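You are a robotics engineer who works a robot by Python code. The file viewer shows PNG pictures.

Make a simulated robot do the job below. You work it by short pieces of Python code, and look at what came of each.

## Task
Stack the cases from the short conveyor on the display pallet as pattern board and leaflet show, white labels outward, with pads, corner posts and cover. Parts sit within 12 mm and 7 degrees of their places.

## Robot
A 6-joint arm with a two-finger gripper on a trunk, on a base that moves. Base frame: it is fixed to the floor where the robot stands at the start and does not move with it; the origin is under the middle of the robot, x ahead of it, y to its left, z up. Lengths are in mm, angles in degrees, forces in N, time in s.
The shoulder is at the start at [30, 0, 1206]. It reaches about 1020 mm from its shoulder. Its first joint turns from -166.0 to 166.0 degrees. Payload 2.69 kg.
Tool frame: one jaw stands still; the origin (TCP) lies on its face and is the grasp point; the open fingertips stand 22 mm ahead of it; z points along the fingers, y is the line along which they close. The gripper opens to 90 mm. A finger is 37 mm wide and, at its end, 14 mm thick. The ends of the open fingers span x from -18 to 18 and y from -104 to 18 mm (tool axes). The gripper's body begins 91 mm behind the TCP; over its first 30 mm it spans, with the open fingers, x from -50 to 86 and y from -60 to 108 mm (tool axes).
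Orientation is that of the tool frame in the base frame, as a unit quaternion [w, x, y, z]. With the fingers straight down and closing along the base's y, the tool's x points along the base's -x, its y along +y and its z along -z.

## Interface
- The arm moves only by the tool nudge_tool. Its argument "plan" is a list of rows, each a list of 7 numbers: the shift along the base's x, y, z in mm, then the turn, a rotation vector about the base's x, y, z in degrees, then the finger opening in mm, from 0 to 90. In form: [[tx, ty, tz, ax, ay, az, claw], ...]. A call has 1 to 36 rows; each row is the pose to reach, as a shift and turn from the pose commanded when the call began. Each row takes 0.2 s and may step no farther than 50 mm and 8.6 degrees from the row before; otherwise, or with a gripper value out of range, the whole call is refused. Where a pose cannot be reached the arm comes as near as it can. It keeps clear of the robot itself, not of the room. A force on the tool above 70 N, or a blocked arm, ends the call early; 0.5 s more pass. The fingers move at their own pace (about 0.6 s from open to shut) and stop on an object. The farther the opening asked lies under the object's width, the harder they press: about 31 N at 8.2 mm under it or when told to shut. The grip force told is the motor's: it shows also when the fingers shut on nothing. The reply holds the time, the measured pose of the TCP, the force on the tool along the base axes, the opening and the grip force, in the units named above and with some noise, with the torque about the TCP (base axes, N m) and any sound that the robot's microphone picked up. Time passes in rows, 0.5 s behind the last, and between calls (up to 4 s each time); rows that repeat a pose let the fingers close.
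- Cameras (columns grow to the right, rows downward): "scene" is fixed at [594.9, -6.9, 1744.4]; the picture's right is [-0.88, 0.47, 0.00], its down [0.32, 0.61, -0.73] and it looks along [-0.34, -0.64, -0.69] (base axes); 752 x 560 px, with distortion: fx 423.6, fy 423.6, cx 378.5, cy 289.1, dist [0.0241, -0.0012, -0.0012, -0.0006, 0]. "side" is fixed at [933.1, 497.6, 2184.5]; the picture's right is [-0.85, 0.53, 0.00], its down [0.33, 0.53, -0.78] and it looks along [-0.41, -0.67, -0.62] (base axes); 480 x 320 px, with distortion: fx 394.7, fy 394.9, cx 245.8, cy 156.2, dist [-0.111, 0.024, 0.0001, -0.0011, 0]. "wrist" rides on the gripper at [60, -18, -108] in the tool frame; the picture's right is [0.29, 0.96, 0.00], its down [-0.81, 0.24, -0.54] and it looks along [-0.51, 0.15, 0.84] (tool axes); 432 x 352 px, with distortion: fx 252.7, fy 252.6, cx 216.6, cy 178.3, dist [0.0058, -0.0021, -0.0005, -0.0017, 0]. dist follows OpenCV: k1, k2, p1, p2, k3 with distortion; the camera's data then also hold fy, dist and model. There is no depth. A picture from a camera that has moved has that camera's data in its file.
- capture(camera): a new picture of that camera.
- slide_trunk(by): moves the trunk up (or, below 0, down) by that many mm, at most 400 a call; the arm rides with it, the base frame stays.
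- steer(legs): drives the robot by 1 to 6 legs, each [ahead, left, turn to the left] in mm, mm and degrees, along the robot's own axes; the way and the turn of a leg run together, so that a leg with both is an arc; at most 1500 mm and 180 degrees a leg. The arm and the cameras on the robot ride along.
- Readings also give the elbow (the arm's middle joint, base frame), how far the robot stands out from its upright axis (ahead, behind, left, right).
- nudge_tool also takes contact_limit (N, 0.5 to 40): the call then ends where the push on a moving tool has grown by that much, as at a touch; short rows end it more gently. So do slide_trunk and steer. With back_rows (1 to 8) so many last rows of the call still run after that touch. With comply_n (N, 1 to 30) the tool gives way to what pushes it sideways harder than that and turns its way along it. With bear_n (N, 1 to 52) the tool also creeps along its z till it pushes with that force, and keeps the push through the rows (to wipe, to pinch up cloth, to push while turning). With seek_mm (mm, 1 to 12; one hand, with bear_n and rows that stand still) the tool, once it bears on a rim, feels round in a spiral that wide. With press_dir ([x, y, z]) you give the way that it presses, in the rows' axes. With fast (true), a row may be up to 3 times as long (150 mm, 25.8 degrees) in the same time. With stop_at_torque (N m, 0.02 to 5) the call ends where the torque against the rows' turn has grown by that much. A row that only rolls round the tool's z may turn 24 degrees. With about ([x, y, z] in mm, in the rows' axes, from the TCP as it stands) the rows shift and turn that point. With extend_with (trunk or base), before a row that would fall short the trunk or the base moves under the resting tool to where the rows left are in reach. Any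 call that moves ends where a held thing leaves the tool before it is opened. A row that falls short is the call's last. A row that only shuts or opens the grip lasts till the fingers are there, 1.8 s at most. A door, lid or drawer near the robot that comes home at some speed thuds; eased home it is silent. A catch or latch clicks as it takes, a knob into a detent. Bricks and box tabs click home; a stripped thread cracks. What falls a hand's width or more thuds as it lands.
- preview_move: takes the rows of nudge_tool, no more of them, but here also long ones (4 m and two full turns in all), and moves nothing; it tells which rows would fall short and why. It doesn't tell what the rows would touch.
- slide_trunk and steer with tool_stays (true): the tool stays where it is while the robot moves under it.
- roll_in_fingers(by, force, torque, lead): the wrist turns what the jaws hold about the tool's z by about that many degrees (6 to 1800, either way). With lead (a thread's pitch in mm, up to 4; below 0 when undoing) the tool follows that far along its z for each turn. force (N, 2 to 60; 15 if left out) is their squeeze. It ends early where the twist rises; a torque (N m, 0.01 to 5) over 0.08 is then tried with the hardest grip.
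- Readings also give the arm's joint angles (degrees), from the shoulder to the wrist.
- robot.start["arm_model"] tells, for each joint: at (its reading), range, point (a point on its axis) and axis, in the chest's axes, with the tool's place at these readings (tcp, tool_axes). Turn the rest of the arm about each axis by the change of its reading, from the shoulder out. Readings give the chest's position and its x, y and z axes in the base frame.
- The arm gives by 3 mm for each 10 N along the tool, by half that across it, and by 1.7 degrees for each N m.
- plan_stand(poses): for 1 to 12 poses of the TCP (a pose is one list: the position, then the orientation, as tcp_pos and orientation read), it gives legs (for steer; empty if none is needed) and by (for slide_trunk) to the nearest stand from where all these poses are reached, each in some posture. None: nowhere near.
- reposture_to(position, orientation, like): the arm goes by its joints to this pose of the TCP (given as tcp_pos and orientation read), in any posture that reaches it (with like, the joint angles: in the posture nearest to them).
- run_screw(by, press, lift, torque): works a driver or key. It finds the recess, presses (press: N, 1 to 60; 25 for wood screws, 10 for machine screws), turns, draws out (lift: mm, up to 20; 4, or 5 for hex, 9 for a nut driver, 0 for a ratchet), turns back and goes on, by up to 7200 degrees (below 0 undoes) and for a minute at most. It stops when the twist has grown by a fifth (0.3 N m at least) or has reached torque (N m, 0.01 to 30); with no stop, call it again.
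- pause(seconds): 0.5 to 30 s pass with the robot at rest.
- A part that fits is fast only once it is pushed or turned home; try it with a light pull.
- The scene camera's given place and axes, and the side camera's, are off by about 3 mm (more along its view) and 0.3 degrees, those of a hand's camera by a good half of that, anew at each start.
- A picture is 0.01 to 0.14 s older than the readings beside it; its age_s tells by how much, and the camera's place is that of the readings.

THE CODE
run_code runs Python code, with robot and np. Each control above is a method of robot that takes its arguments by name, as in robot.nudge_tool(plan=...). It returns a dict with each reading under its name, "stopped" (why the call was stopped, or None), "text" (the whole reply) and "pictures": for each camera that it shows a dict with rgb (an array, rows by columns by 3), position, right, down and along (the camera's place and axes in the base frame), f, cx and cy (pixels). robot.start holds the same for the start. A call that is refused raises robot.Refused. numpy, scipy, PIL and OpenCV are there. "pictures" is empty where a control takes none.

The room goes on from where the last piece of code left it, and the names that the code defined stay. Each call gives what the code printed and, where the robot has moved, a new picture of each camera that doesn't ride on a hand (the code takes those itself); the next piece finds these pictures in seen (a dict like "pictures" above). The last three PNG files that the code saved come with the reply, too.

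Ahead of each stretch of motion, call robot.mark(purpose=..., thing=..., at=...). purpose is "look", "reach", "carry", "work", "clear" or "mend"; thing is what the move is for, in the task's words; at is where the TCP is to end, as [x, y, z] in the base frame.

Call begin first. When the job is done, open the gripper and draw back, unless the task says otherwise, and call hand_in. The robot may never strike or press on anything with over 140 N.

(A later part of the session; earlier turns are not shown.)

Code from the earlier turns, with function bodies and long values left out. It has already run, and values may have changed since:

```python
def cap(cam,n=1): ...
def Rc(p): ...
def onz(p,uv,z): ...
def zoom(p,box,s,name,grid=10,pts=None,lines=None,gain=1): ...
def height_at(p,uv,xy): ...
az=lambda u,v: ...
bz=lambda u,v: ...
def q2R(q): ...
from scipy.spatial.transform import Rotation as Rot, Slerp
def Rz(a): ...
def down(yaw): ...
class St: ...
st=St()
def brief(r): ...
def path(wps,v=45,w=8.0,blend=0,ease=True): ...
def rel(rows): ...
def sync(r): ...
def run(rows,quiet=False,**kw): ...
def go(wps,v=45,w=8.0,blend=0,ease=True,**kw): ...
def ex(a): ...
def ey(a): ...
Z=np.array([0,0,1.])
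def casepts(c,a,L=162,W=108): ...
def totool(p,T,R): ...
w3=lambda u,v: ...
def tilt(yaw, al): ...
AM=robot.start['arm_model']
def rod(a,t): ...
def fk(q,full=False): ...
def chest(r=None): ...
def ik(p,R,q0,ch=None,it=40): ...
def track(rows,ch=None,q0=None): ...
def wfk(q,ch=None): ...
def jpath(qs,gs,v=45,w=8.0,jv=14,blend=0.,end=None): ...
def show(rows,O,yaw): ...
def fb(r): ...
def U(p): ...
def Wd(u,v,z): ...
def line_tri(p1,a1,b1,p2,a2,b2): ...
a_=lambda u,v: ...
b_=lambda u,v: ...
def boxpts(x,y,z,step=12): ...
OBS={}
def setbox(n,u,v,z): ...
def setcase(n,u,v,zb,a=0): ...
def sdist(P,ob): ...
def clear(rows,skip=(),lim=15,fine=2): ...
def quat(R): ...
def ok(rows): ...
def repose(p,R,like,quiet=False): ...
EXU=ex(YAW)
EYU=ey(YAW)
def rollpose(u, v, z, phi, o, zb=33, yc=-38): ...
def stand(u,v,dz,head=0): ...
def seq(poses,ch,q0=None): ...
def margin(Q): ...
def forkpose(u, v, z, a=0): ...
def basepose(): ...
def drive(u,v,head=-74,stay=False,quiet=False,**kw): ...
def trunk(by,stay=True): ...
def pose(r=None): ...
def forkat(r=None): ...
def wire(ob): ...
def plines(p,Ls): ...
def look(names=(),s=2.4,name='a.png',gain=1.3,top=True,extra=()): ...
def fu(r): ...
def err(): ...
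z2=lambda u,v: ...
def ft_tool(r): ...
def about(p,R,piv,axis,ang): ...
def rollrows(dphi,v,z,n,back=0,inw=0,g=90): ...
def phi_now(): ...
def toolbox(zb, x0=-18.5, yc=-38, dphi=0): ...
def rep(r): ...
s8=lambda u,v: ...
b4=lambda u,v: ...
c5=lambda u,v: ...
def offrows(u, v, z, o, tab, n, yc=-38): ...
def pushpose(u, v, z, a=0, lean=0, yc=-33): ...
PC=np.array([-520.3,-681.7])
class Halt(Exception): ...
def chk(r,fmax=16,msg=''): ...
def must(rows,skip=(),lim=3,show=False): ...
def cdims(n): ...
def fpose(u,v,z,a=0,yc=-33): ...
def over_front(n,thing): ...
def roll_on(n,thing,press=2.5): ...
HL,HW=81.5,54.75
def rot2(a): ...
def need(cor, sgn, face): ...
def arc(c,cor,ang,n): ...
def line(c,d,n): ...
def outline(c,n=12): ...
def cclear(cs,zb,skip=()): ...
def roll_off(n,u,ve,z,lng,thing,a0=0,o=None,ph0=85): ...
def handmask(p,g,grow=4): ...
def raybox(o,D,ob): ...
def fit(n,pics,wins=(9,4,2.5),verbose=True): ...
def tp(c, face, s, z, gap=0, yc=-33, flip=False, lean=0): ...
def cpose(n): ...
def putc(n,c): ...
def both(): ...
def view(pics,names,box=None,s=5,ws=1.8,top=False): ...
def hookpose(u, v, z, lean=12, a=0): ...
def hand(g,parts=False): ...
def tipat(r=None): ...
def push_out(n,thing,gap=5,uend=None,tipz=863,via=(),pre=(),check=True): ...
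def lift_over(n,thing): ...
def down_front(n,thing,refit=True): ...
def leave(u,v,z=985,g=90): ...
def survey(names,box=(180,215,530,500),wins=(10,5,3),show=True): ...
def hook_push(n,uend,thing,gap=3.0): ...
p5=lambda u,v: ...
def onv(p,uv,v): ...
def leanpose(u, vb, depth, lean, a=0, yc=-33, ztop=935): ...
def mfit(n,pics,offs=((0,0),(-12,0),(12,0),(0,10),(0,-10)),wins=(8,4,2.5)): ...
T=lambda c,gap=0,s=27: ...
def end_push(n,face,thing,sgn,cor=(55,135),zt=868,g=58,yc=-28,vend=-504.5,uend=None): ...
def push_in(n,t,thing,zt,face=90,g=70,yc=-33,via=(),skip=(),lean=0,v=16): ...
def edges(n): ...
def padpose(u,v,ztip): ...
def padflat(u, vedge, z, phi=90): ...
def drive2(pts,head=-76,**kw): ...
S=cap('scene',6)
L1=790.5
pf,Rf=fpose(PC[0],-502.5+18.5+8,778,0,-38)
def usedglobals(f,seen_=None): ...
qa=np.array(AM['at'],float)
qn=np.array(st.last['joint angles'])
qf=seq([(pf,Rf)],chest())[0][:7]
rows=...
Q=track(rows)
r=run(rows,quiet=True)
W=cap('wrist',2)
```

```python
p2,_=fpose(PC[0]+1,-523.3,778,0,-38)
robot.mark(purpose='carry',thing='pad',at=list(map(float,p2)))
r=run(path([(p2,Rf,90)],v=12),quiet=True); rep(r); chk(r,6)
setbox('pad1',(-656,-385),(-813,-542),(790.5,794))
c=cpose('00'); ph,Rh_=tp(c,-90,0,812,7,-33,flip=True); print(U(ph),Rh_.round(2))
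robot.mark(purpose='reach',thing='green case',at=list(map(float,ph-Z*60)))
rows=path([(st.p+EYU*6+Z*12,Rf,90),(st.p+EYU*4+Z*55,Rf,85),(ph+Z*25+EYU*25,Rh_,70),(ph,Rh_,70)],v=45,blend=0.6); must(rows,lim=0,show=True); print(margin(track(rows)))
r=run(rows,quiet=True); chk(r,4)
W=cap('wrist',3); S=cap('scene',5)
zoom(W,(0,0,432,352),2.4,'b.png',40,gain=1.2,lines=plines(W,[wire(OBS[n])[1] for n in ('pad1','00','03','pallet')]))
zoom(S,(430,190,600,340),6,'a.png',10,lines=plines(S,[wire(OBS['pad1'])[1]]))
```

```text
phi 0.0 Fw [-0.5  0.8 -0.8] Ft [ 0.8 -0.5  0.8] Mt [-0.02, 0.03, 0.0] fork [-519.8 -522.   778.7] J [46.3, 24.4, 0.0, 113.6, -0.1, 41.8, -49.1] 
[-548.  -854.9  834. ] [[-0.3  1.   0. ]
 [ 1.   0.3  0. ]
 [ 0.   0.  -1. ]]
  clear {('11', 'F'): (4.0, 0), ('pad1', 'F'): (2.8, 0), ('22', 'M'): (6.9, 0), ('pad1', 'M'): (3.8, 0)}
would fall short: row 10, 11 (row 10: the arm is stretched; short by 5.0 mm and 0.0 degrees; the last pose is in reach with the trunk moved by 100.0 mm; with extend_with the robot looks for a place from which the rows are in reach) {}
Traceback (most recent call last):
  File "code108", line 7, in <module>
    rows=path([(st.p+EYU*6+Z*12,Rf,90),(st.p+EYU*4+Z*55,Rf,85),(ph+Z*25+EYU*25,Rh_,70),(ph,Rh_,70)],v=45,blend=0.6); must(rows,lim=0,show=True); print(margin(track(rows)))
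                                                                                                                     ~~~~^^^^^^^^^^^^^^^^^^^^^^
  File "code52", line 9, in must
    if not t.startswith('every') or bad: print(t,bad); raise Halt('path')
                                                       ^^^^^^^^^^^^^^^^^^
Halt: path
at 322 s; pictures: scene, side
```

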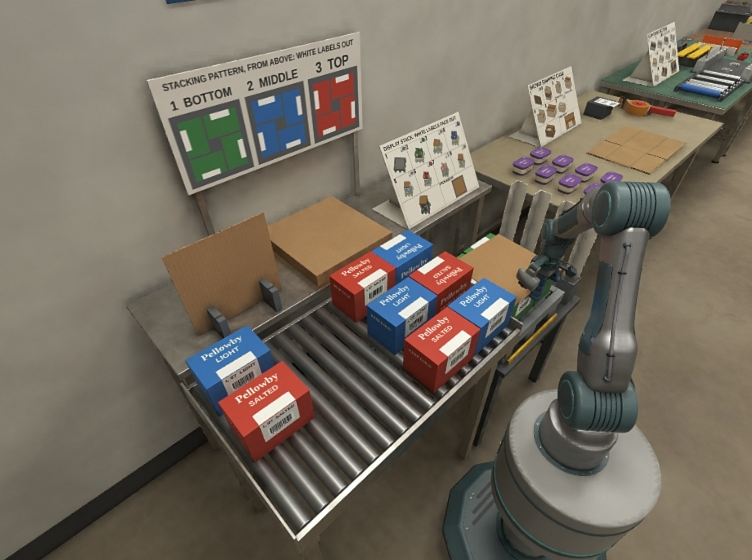

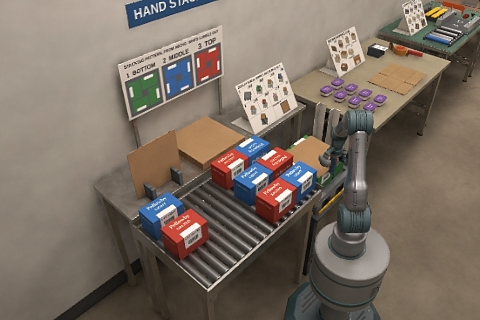

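```python
vb=c[1]-HW
ph,Rl=leanpose(c[0],vb-12,-16,12,ztop=L1)
robot.mark(purpose='reach',thing='green case',at=list(map(float,ph-Z*45)))
rows=path([(st.p+EYU*6+Z*12,Rf,90),(st.p+EYU*4+Z*55,Rf,85),(ph+Z*22+EYU*25,Rl,70),(ph,Rl,70)],v=45,blend=0.6); must(rows,lim=0,show=True); print(margin(track(rows)))
r=run(rows,quiet=True); chk(r,4)
W=cap('wrist',3); S=cap('scene',5)
zoom(W,(0,0,432,352),2.4,'b.png',40,gain=1.2,lines=plines(W,[wire(OBS[n])[1] for n in ('pad1','00','03','pallet')]))
zoom(S,(430,190,600,340),6,'a.png',10,lines=plines(S,[wire(OBS['pad1'])[1]]))
```

```text
clear {('11', 'F'): (4.0, 0), ('pad1', 'F'): (2.8, 0), ('22', 'M'): (6.8, 0), ('pad1', 'M'): (3.7, 0), ('00', 'F'): (18.8, 10), ('00', 'M'): (20.0, 10)}
(34, 3, 43, 0)
at 325 s; pictures: scene, side, b.png, a.png
```

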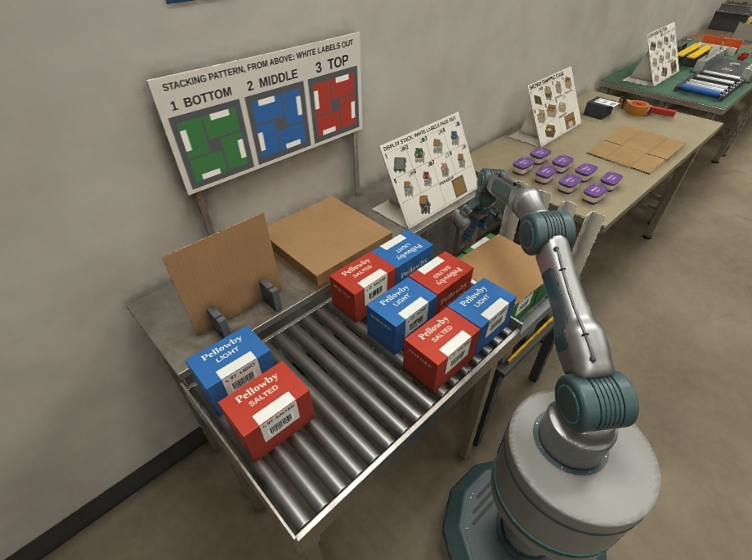

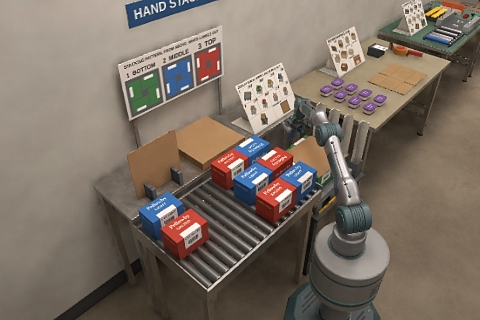

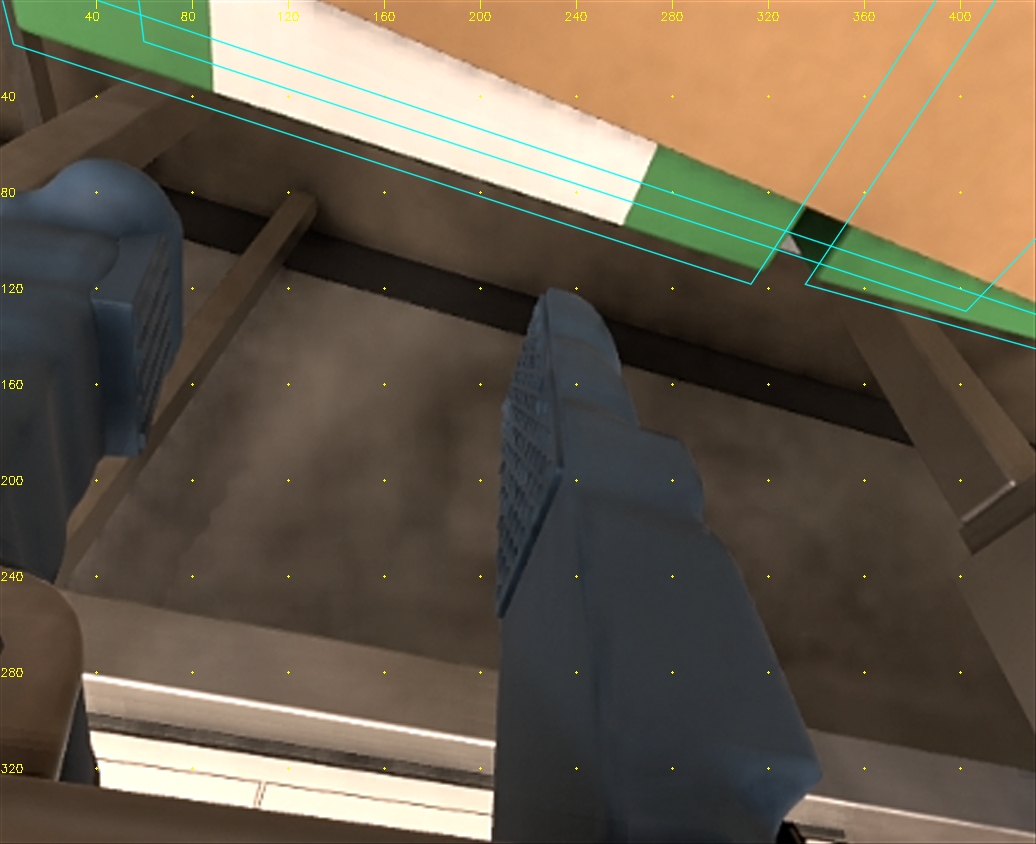

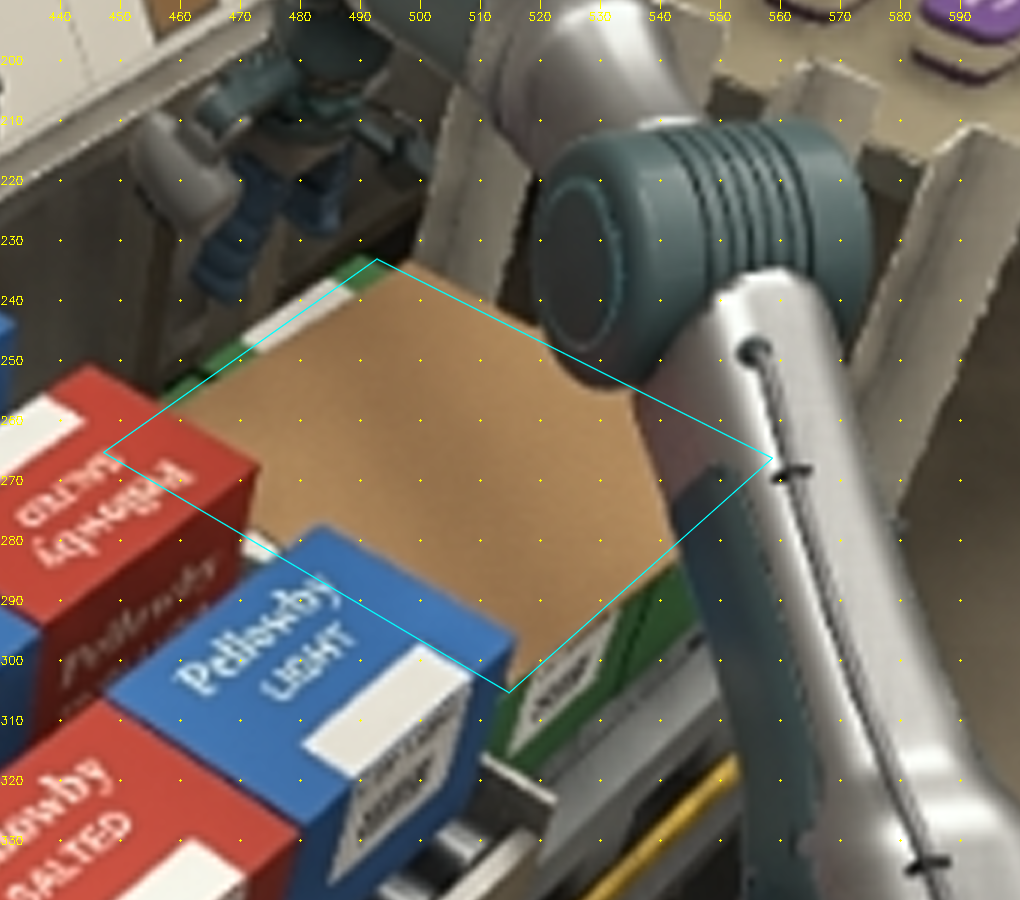

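```python
A=U(onz(W,[(134,0),(273.5,59),(336,85.5),(431,123.5)],794)); print(A, np.degrees(np.arctan(np.polyfit(A[:,0],A[:,1],1)[0])))
A=U(onz(W,[(6,11),(89,37.5),(259.5,93.5),(318,112.5),(339,116),(431,140)],L1)); print(A, A[:,:2]-PC)
print(U(onz(S,[(498.5,233),(521.5,245),(543,282),(517,303.5),(458.5,258.5),(471,278),(476,281)],794)))
zoom(S,(440,220,570,330),8,'a.png',10,gain=1.2)
```

```text
[[-602.8 -800.7  794. ]
 [-535.7 -804.5  794. ]
 [-499.9 -806.7  794. ]
 [-438.  -809.4  794. ]] -3.0555055088792167
[[-661.1 -823.8  790.5]
 [-624.1 -823.7  790.5]
 [-534.3 -824.2  790.5]
 [-498.4 -824.4  790.5]
 [-486.  -822.6  790.5]
 [-425.3 -819.4  790.5]] [[-140.8 -142.1]
 [-103.8 -142. ]
 [ -14.  -142.5]
 [  21.9 -142.7]
 [  34.3 -140.9]
 [  95.  -137.7]]
[[-672.  -798.1  794. ]
 [-669.4 -696.8  794. ]
 [-545.4 -537.4  794. ]
 [-397.1 -541.7  794. ]
 [-442.8 -808.9  794. ]
 [-390.9 -715.4  794. ]
 [-390.7 -694.7  794. ]]
at 325 s; pictures: a.png
```

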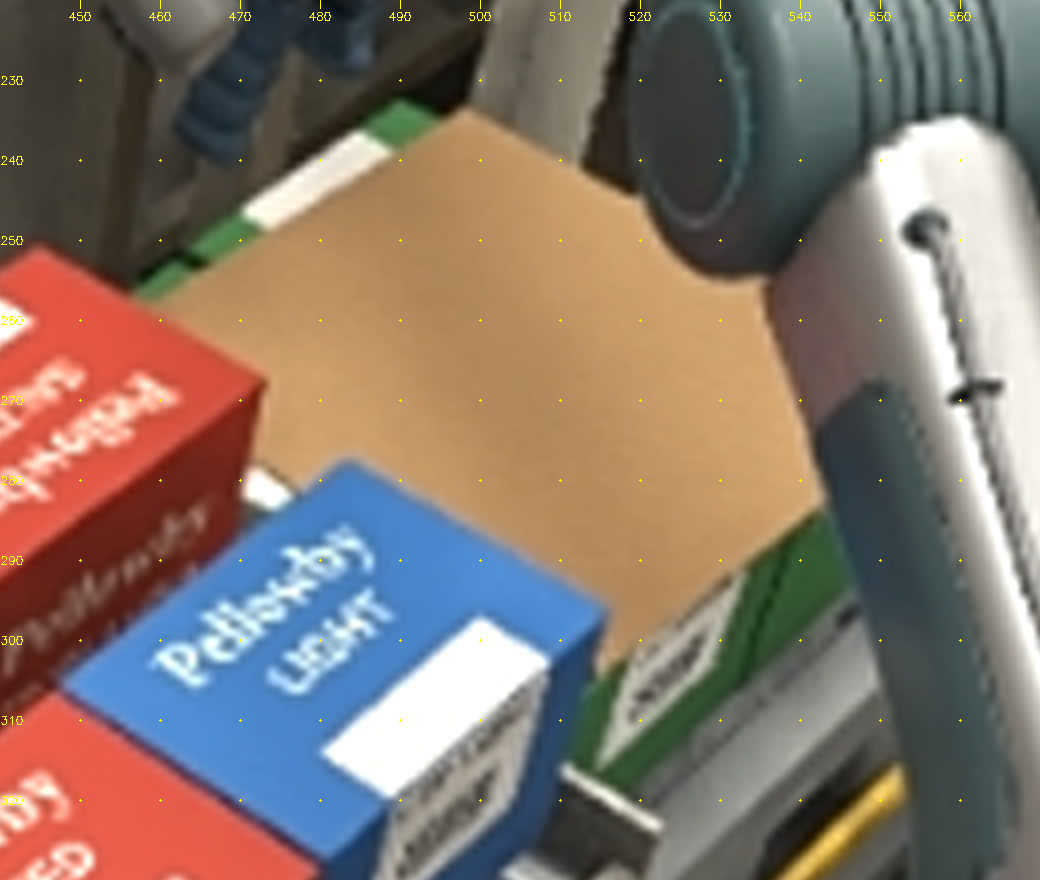

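```python
putc('00',[-579.8,-769.2,-0.2])
pa,_=leanpose(-580,-824-5,28,12,ztop=L1); pb,_=leanpose(-580,-820.8,28,12,ztop=L1); e=err(); e[2]=0
rows=path([(pa+e,Rl,70)],v=22); must(rows,lim=1)
robot.mark(purpose='work',thing='green case',at=list(map(float,pb)))
r=run(rows,quiet=True); chk(r,3,'dip')
r=run([(pa+e+(pb-pa)*f,Rl,70) for f in (0.35,0.7,0.92,1)],quiet=True); rep(r); chk(r,9)
W=cap('wrist',2); zoom(W,(0,0,432,352),2,'b.png',40,gain=1.2)
pc0=np.array([-530,-669.])
pt,Rt=fpose(pc0[0],pc0[1],800,-3,-33)
robot.mark(purpose='mend',thing='pad',at=list(map(float,pt)))
rows=path([(st.p-EYU*7+Z*8,Rl,70),(st.p-EYU*9+Z*55,Rl,70),(pt+Z*25-EYU*20,Rt,70),(pt,Rt,70)],v=40,blend=0.5); must(rows,lim=-1,show=True)
r=run(rows,quiet=True); chk(r,4)
W=cap('wrist',3); zoom(W,(0,0,432,352),2.4,'a.png',40,gain=1.1)
```

```text
phi 11.9 Fw [ 0.4 -0.3 -0.3] Ft [-0.3  0.4  0.4] Mt [0.0, -0.02, -0.01] fork [-584.7 -846.6  766.6] J [33.4, 57.6, 0.0, 53.5, 8.2, 59.3, -39.9] 
  clear {('00', 'F'): (4.6, 0), ('pad1', 'F'): (6.0, 7), ('00', 'M'): (4.7, 0), ('pad1', 'M'): (7.1, 7), ('03', 'F'): (9.5, 7), ('11', 'F'): (9.5, 7), ('22', 'M'): (10.6, 7)}
at 329 s; pictures: scene, side, b.png, a.png
```

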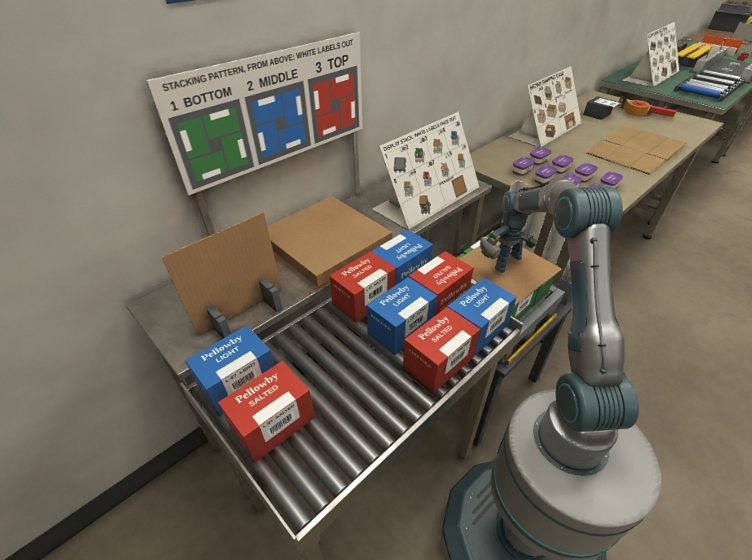

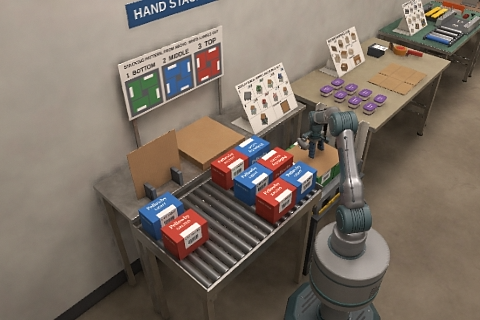

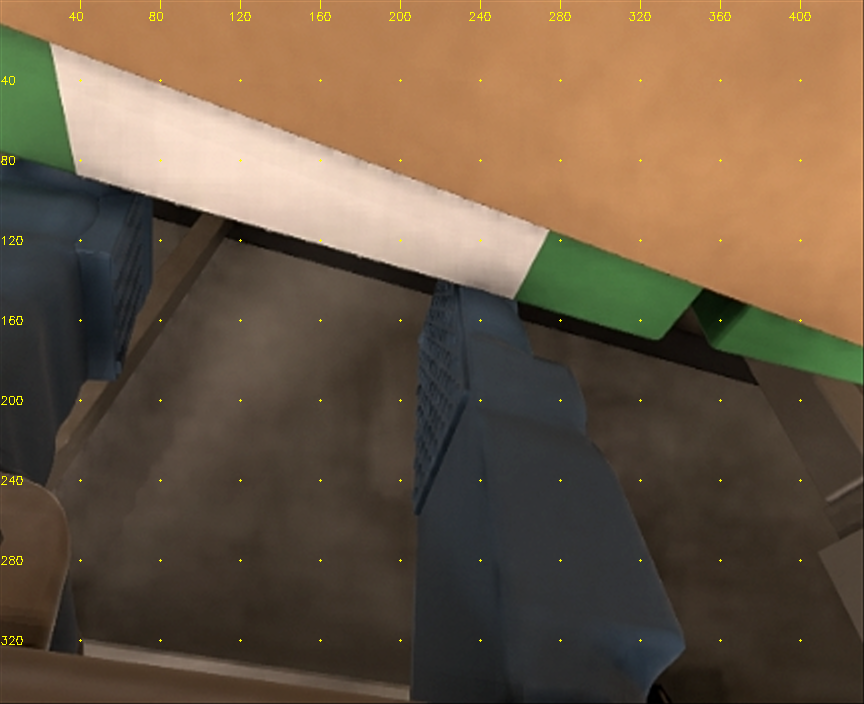

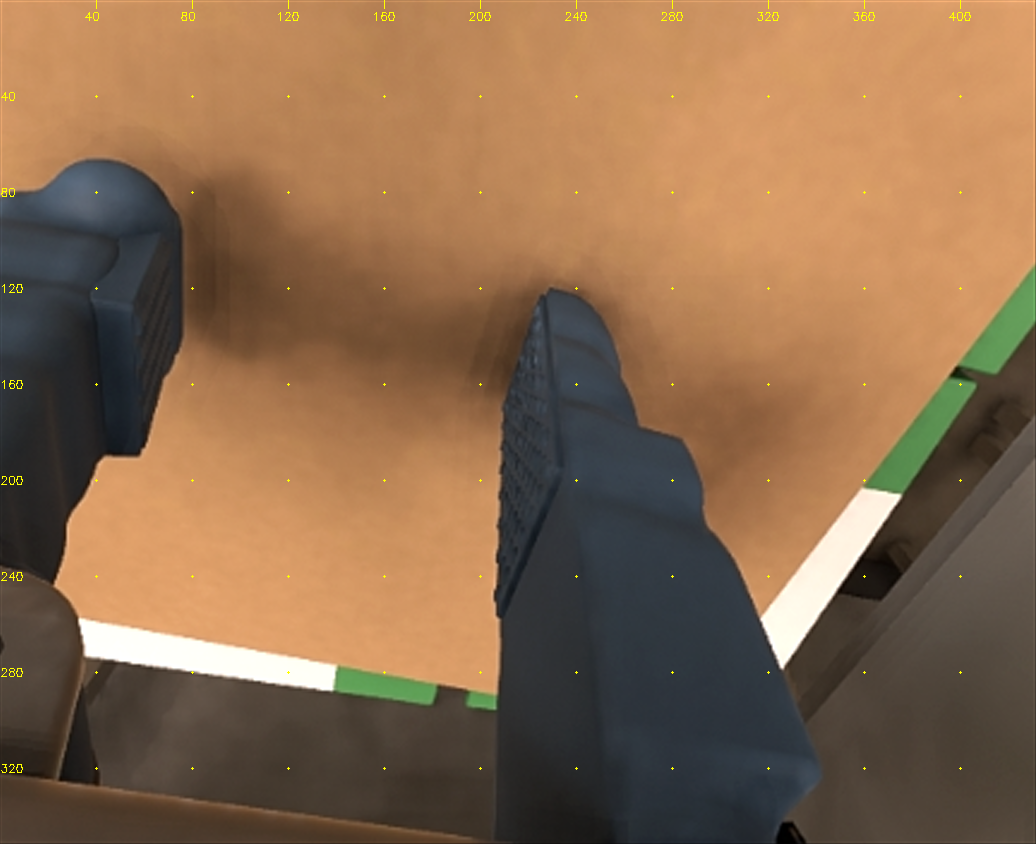

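```python
print(forkat(),err())
print('00 far',U(onz(W,[(37,273.3),(139.5,288),(180.5,293.2),(195,294)],L1))[:,:2]-PC)
print('+u faces',U(onz(W,[(327,277.5),(376,206),(406.5,159.5),(414,155),(431,131)],L1))[:,:2]-PC)
print('pad far',U(onz(W,[(34,257.3),(140,277.3),(206,289.5)],794))[:,:2]-PC)
print('pad +u',U(onz(W,[(317,258),(360,203.5),(431,110.5)],794))[:,:2]-PC)
```

```text
[-537.8 -668.6  799.2] [2.8 0.7 0.7]
00 far [[ -98.9 -142.6]
 [ -13.5 -143.3]
 [  23.4 -142.5]
 [  36.4 -140.7]]
+u faces [[143.3 -90.7]
 [139.8 -10.2]
 [137.4  27.2]
 [139.9  31. ]
 [139.5  47. ]]
pad far [[ -96.1 -117.1]
 [ -13.8 -123. ]
 [  43.7 -126.7]]
pad +u [[120.6 -66.1]
 [124.6  -8.8]
 [128.   57.8]]
at 329 s; pictures: none, as the robot has not moved
```

```python
r=run([(st.p-Z*d,st.R,70) for d in (2,4,5.5,7,8.5,10)],contact_limit=3.5,quiet=True); rep(r)
if not r['stopped']: raise Halt('no touch')
f0=forkat(); p0=st.p.copy(); R0=st.R.copy(); piv=Wd(-530,-669,794)
rows=[]
for f in (0.1,0.3,0.55,0.8,0.95,1):
    Rr=Rz(3.8*f); rows.append((piv+Rr@(p0-piv)+Wd(11.5*f,-10*f,-0.6),Rr@R0,70))
robot.mark(purpose='mend',thing='pad',at=list(map(float,rows[-1][0])))
r=run(rows,quiet=True); rep(r)
W=cap('wrist',3); zoom(W,(0,0,432,352),2.4,'a.png',40,gain=1.1)
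```

```text
phi -0.0 Fw [0.9 0.8 2.1] Ft [ 0.8  0.8 -2.1] Mt [-0.02, -0.0, -0.0] fork [-536.9 -667.7  795.7] J [36.7, 36.6, 0.0, 88.4, 0.1, 55.0, -36.7] stopped in row 5: the force on the tool changed by as much as was asked; the commanded pose now lies on the row's line, as far along as the tool got
  phi 0.0 Fw [-1.2  0.6  2.4] Ft [ 0.7 -1.2 -2.4] Mt [0.04, 0.02, 0.01] fork [-525.4 -679.2  796. ] J [35.3, 36.3, 0.0, 89.0, -0.1, 54.6, -38.8]
at 332 s; pictures: scene, side, a.png
```

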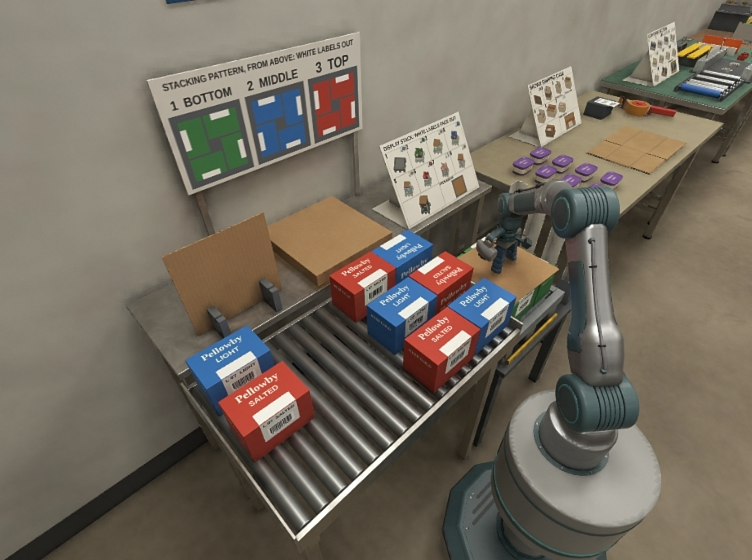

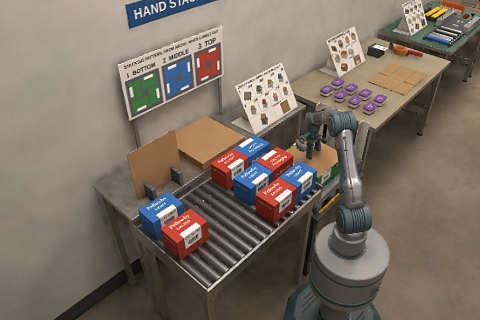

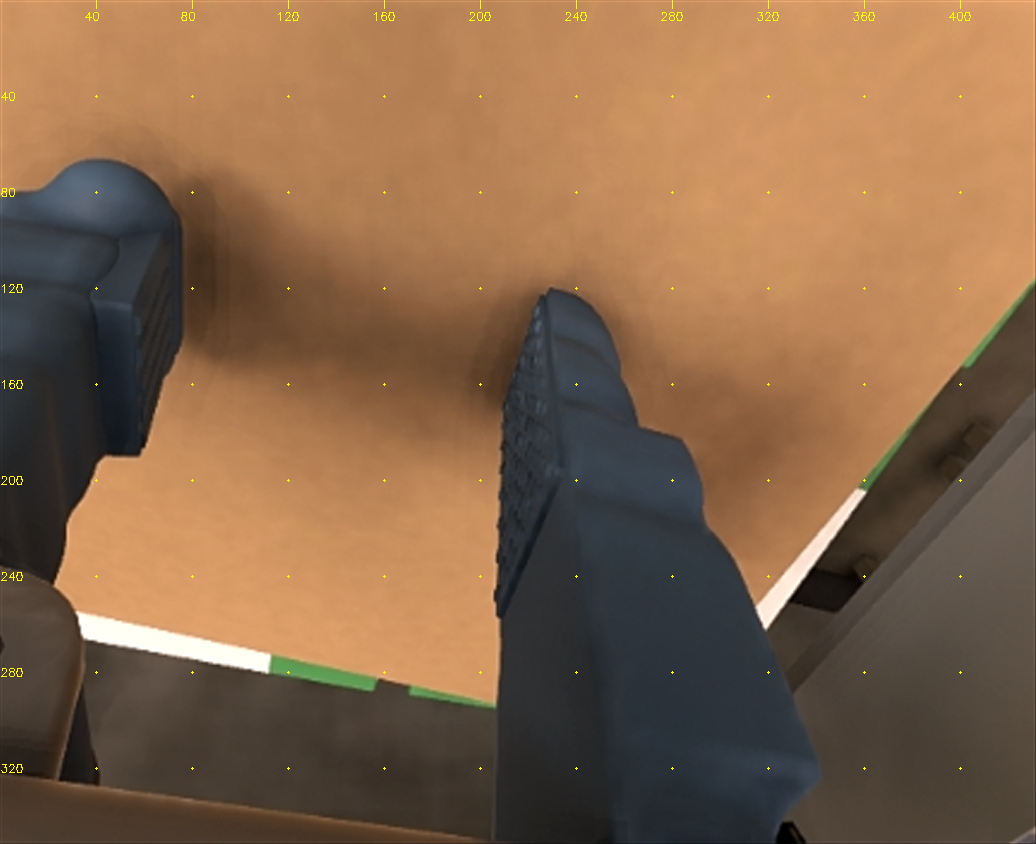

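```python
print('00 far',U(onz(W,[(35,266),(112.5,280),(156,287.5),(171,289)],L1))[:,:2]-PC)
print('+u faces',U(onz(W,[(319,262),(361,204.5),(404,153),(431,121)],L1))[:,:2]-PC)
print('pad far',U(onz(W,[(32,254),(113,272),(206,293.3)],794))[:,:2]-PC)
print('pad +u',U(onz(W,[(315,253.5),(357.5,203.5),(431,116)],794))[:,:2]-PC)
S=cap('scene',6); zoom(S,(440,220,570,330),8,'a.png',10,gain=1.2,lines=plines(S,[[Wd(PC[0]+a_u*135.5,PC[1]+a_v*135.5,794) for a_u,a_v in[(-1,-1),(-1,1),(1,1),(1,-1),(-1,-1)]]]))
```

```text
00 far [[ -73.2 -143.3]
 [ -12.2 -143.2]
 [  24.7 -142.6]
 [  37.6 -140.8]]
+u faces [[143.5 -70.6]
 [141.  -10.1]
 [142.4  31.1]
 [143.2  52.1]]
pad far [[ -72.2 -124. ]
 [ -12.1 -127.4]
 [  67.2 -132.6]]
pad +u [[132.3 -59.5]
 [135.   -8.2]
 [137.9  54.6]]
at 332 s; pictures: a.png
```

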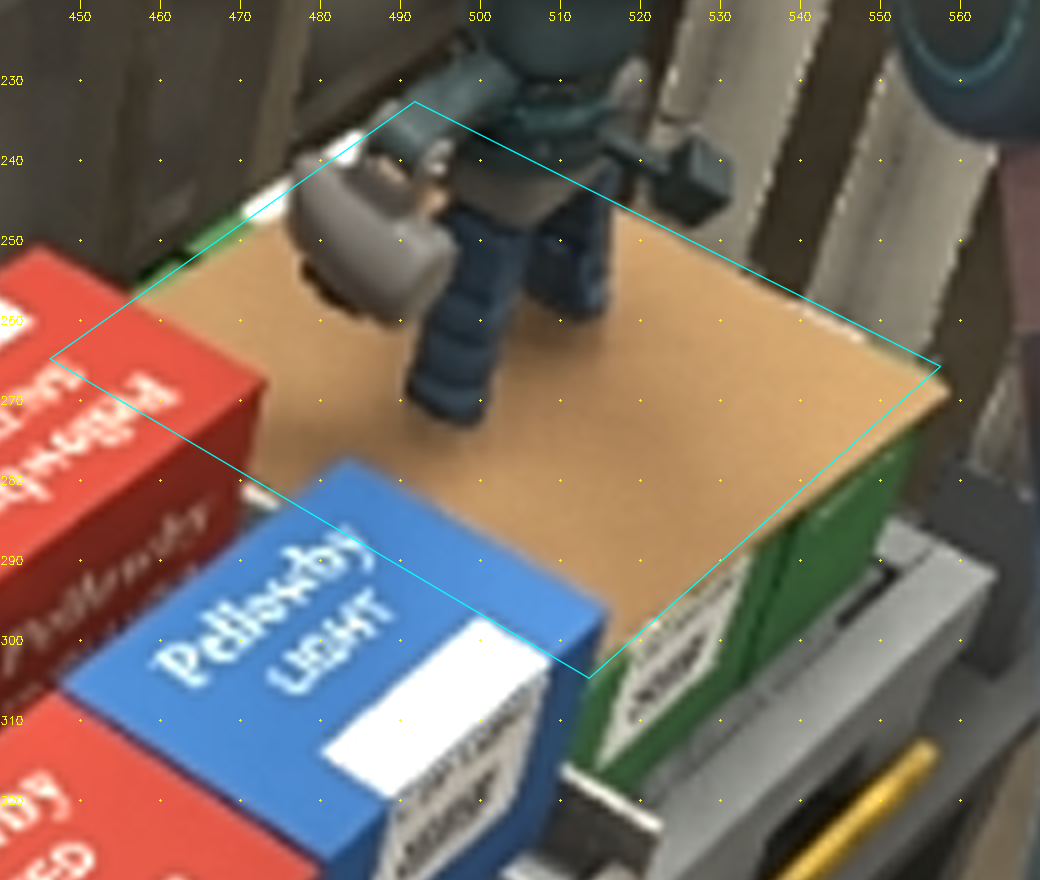

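```python
putc('03',[PC[0]+141.5-HW,-740.5,-87.3])
OBS['pad1']=(np.array([PC[0],PC[1]+7.5,792.3]),np.array([135.5,135.5,1.8]),-3.0)
pa,Rl=leanpose(PC[0]+146+6,-772,30,6,a=90,ztop=L1); pb,_=leanpose(PC[0]+138.5,-772,30,6,a=90,ztop=L1)
rows=path([(st.p+Z*22,st.R,70),(pa+Z*58-EXU*10,Rl,70),(pa+Z*40,Rl,70),(pa,Rl,70)],v=40,w=8.3,blend=0.45)
must(rows,lim=-1,show=True); print(len(rows),margin(track(rows)))
```

```text
clear {('03', 'F'): (10.7, 0), ('11', 'F'): (13.0, 0), ('pad1', 'F'): (7.1, 0), ('22', 'M'): (11.5, 0), ('pad1', 'M'): (7.9, 0), ('10', 'blob'): (11.3, 13), ('03', 'M'): (8.7, 14), ('10', 'body'): (17.1, 13), ('20', 'body'): (18.5, 14)}
15 (52, 6, 53, 0)
at 332 s; pictures: scene, side
```

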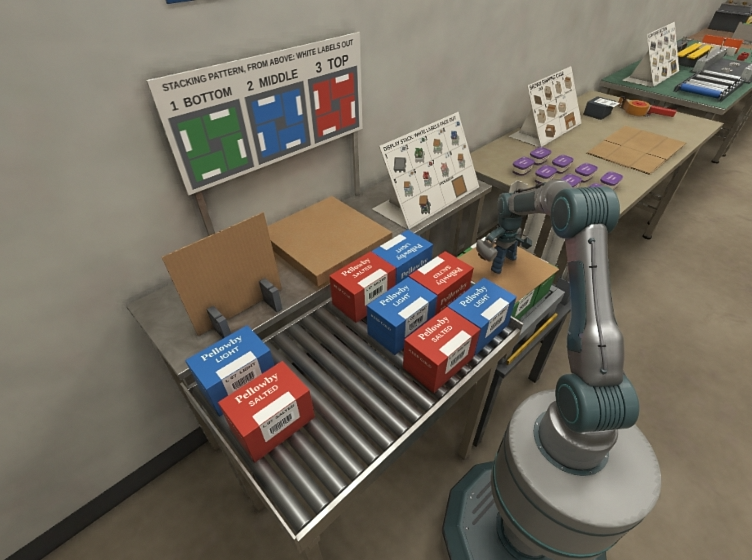

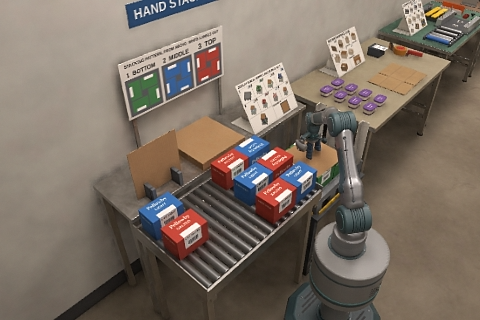

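```python
robot.mark(purpose='mend',thing='green case',at=list(map(float,pb)))
r=run(rows,quiet=True); chk(r,4); print(U(err()))
W=cap('wrist',3); zoom(W,(0,0,432,352),2.4,'a.png',40,gain=1.1,lines=plines(W,[wire(OBS[n])[1] for n in ('03','11')]))
```

```text
[0.5 2.7 0.5]
at 335 s; pictures: scene, side, a.png
```

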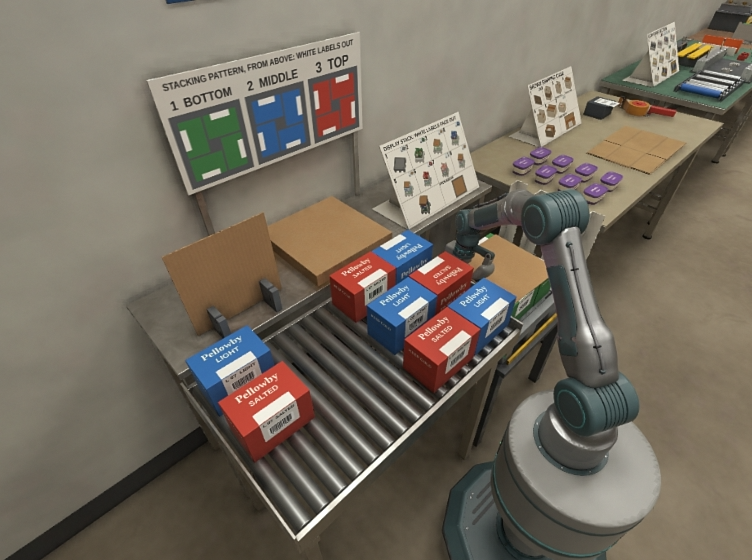

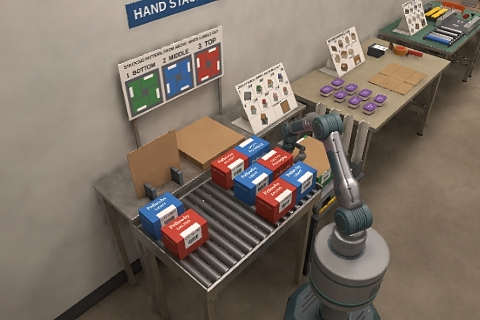

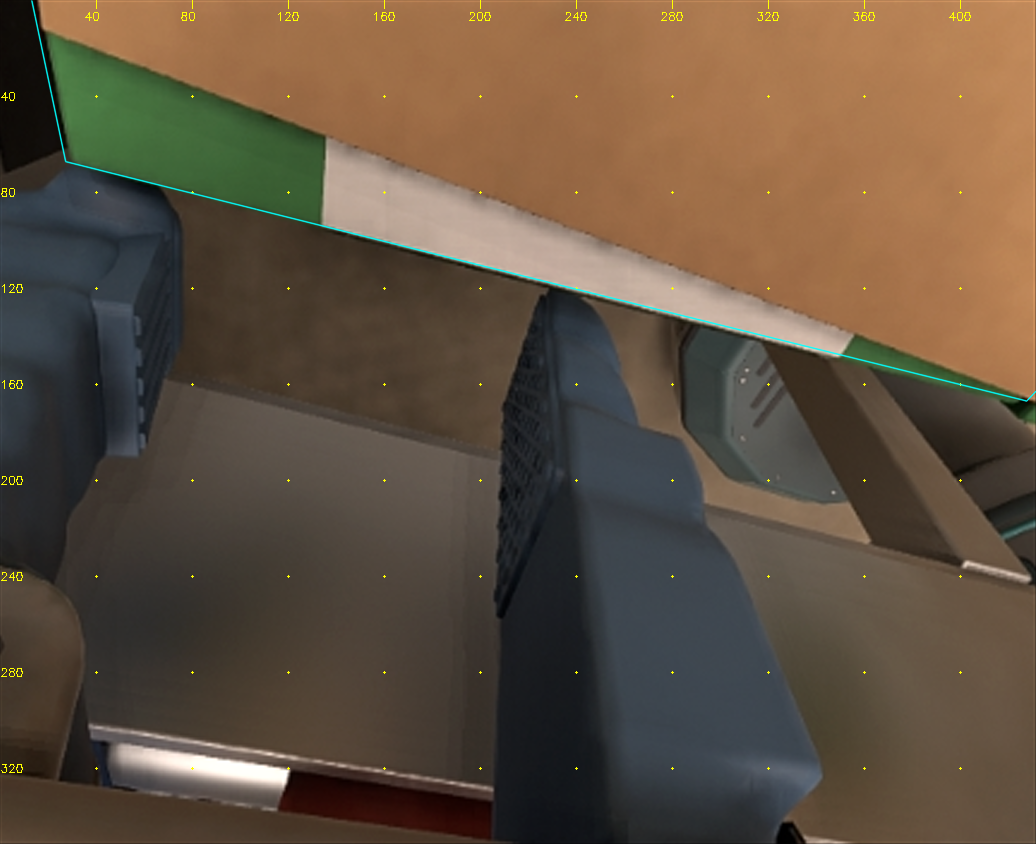

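```python
pb,_=leanpose(PC[0]+136.8,-772,30,6,a=90,ztop=L1)
r=run([(pa+(pb-pa)*f,Rl,70) for f in (0.25,0.55,0.8,0.95,1)],quiet=True); rep(r); chk(r,9)
W=cap('wrist',3); zoom(W,(0,0,432,352),2.4,'a.png',40,gain=1.1,lines=plines(W,[wire(OBS[n])[1] for n in ('03','11')]))
```

```text
phi 0.1 Fw [ 1.3 -0.5 -0.4] Ft [-1.3 -0.5  0.5] Mt [0.01, -0.01, -0.2] fork [-359.1 -779.4  763.4] J [24.2, 38.5, 0.0, 91.0, 6.9, 53.2, -121.6]
at 337 s; pictures: scene, side, a.png
```

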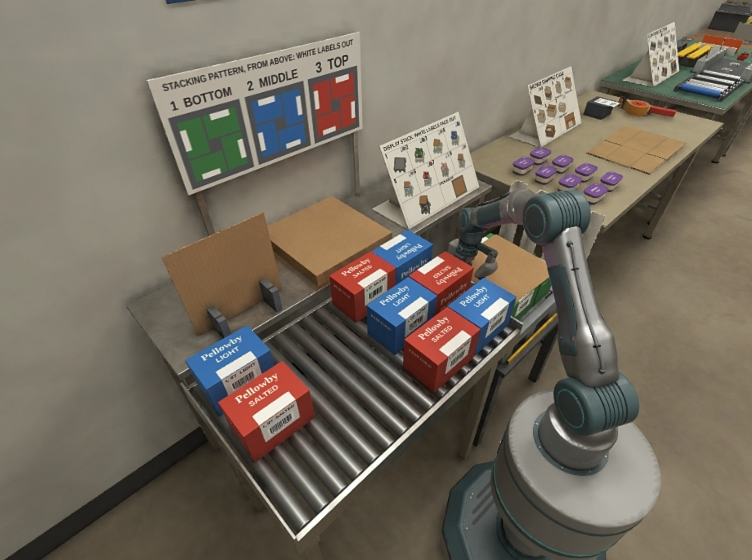

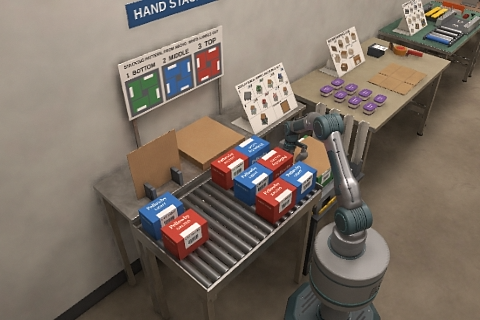

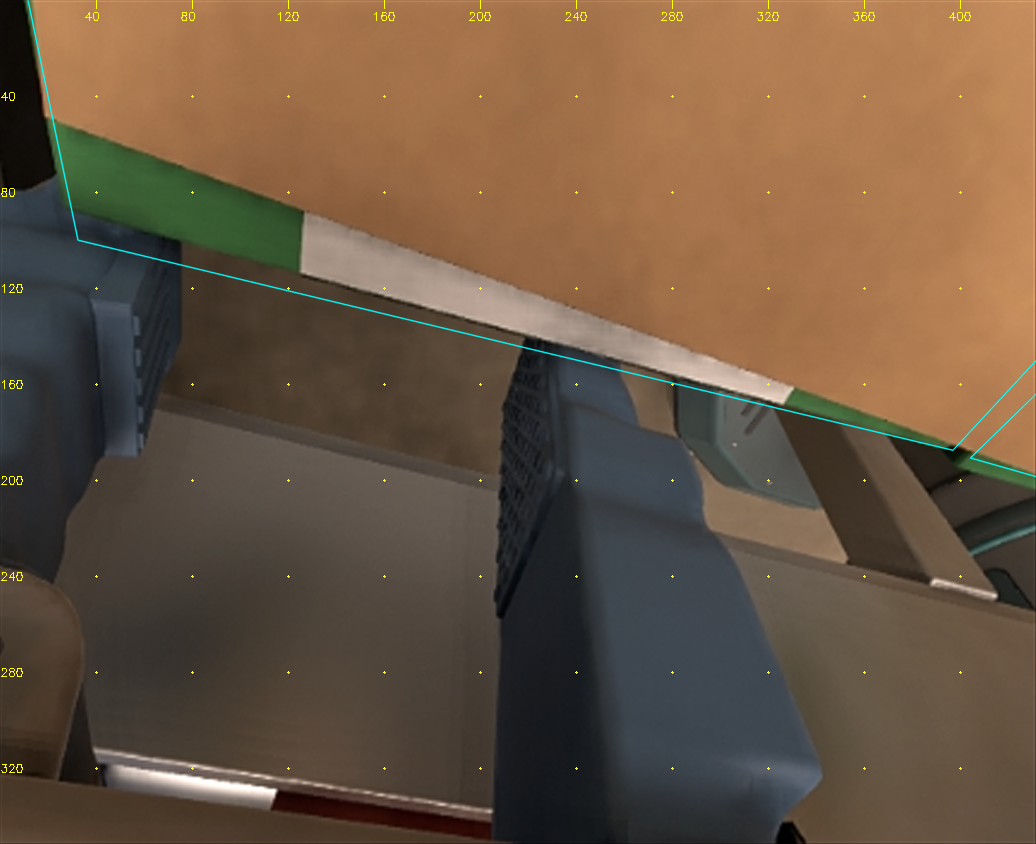

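```python
print(U(onz(W,[(29,86),(125,113),(326,168),(395,186)],L1))[:,:2]-PC)
import heapq
def solve(reloc=3.0,t180=2.5,lat=1.3,vm=1.0,plus=2.0):
    g0=(('B','R','.','.'),('r','B','.','R'),('b','R','.','B'))
    pre={'B':set(),'F':set(),'A':{'F'},'N':{'F','B'}}
    pq=[(0,0,g0,0,frozenset(),[])]; seen_={}; k=0
    while pq:
        c,_,g,L,pl_,hist=heapq.heappop(pq)
        if (g,L,pl_) in seen_: continue
        seen_[(g,L,pl_)]=1
        if L==2: return c,hist
        G=[list(x) for x in g]
        def push(G2,dc,txt,L2=L,pl2=pl_):
            nonlocal k; k+=1; t=tuple(map(tuple,G2)); heapq.heappush(pq,(c+dc,k,t,L2,pl2,hist+[(txt,t)]))
        for j in range(4):
            col=[G[i][j] for i in range(3)]; f=[i for i in range(3) if col[i]!='.']
            if not f: continue
            i=f[0]; x=col[i]; G2=[r_[:] for r_ in G]; G2[i][j]='.'
            if x.upper()=='BR'[L]:
                for s in 'BFAN':
                    if s in pl_ or not pre[s]<=pl_: continue
                    dc=t180 if (s=='F' and x.isupper()) or (s=='N' and x.islower()) else 0
                    p2=pl_|{s}; push(G2,dc,'take %s(%d,%d)->%s'%(x,i,j,s),*((L+1,frozenset()) if len(p2)==4 else (L,p2)))
            for j2 in range(4):
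                if j2==j: continue
                for i2 in range(3):
                    if G2[i2][j2]!='.': break
                    G3=[r_[:] for r_ in G2]; G3[i2][j2]=x; push(G3,reloc+(0.4 if i2 else 0),'reloc %s(%d,%d)->(%d,%d)'%(x,i,j,i2,j2))
            for i in f:
                for d in(-1,1):
                    i2=i+d
                    while 0<=i2<3 and G[i2][j]=='.':
                        G2=[r_[:] for r_ in G]; G2[i2][j]=G2[i][j]; G2[i][j]='.'; push(G2,vm,'v %s(%d,%d)->%d'%(G[i][j],i,j,i2)); i2+=d
                if j==3 or G[i][j+1]=='.':
                    G2=[r_[:] for r_ in G]; jj=j
                    while '.' in G2[i][:jj]:
                        lo=jj
                        while lo>0 and any(G2[a][lo-1]!='.' for a in range(3)): lo-=1
                        for a in range(3):
                            fr=[m for m in range(jj) if G2[a][m]=='.' and (m>=lo-1)]
                            if fr:
                                m=fr[0]; G2[a]=G2[a][:m]+G2[a][m+1:jj+1]+['.']+G2[a][jj+1:]
                        jj-=1; push([r_[:] for r_ in G2],lat,'left %s(%d,%d)->col%d'%(G[i][j],i,j,jj))
for kw in (dict(),dict(t180=5),dict(reloc=5)):
    c_,hs=solve(**kw); print(kw,c_)
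    for t,g_ in hs: print('  ',t.ljust(24),' | '.join(''.join(x) for x in g_))
```

```text
[[ 139.5 -138. ]
 [ 139.3 -102.4]
 [ 137.9  -12.5]
 [ 136.9   23.8]]
{} 6.6
   take B(0,0)->B           .R.. | rB.R | bR.B
   reloc r(1,0)->(0,2)      .Rr. | .B.R | bR.B
   v b(2,0)->0              bRr. | .B.R | .R.B
   left R(1,3)->col1        bRr. | BR.. | RB..
   take b(0,0)->F           .Rr. | BR.. | RB..
   take B(1,0)->A           .Rr. | .R.. | RB..
   left R(1,1)->col0        R.r. | R... | RB..
   take B(2,1)->N           R.r. | R... | R...
   take R(0,0)->B           ..r. | R... | R...
   take r(0,2)->F           .... | R... | R...
   take R(1,0)->A           .... | .... | R...
   take R(2,0)->N           .... | .... | ....
{'t180': 5} 6.6
   take B(0,0)->B           .R.. | rB.R | bR.B
   reloc r(1,0)->(0,2)      .Rr. | .B.R | bR.B
   v b(2,0)->0              bRr. | .B.R | .R.B
   left R(1,3)->col1        bRr. | BR.. | RB..
   take b(0,0)->F           .Rr. | BR.. | RB..
   take B(1,0)->A           .Rr. | .R.. | RB..
   left R(1,1)->col0        R.r. | R... | RB..
   take B(2,1)->N           R.r. | R... | R...
   take R(0,0)->B           ..r. | R... | R...
   take r(0,2)->F           .... | R... | R...
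   take R(1,0)->A           .... | .... | R...
   take R(2,0)->N           .... | .... | ....
{'reloc': 5} 8.6
   take B(0,0)->B           .R.. | rB.R | bR.B
   reloc r(1,0)->(0,2)      .Rr. | .B.R | bR.B
   v b(2,0)->0              bRr. | .B.R | .R.B
   left R(1,3)->col1        bRr. | BR.. | RB..
   take b(0,0)->F           .Rr. | BR.. | RB..
   take B(1,0)->A           .Rr. | .R.. | RB..
   left R(1,1)->col0        R.r. | R... | RB..
   take B(2,1)->N           R.r. | R... | R...
   take R(0,0)->B           ..r. | R... | R...
   take r(0,2)->F           .... | R... | R...
   take R(1,0)->A           .... | .... | R...
   take R(2,0)->N           .... | .... | ....
at 337 s; pictures: none, as the robot has not moved
```

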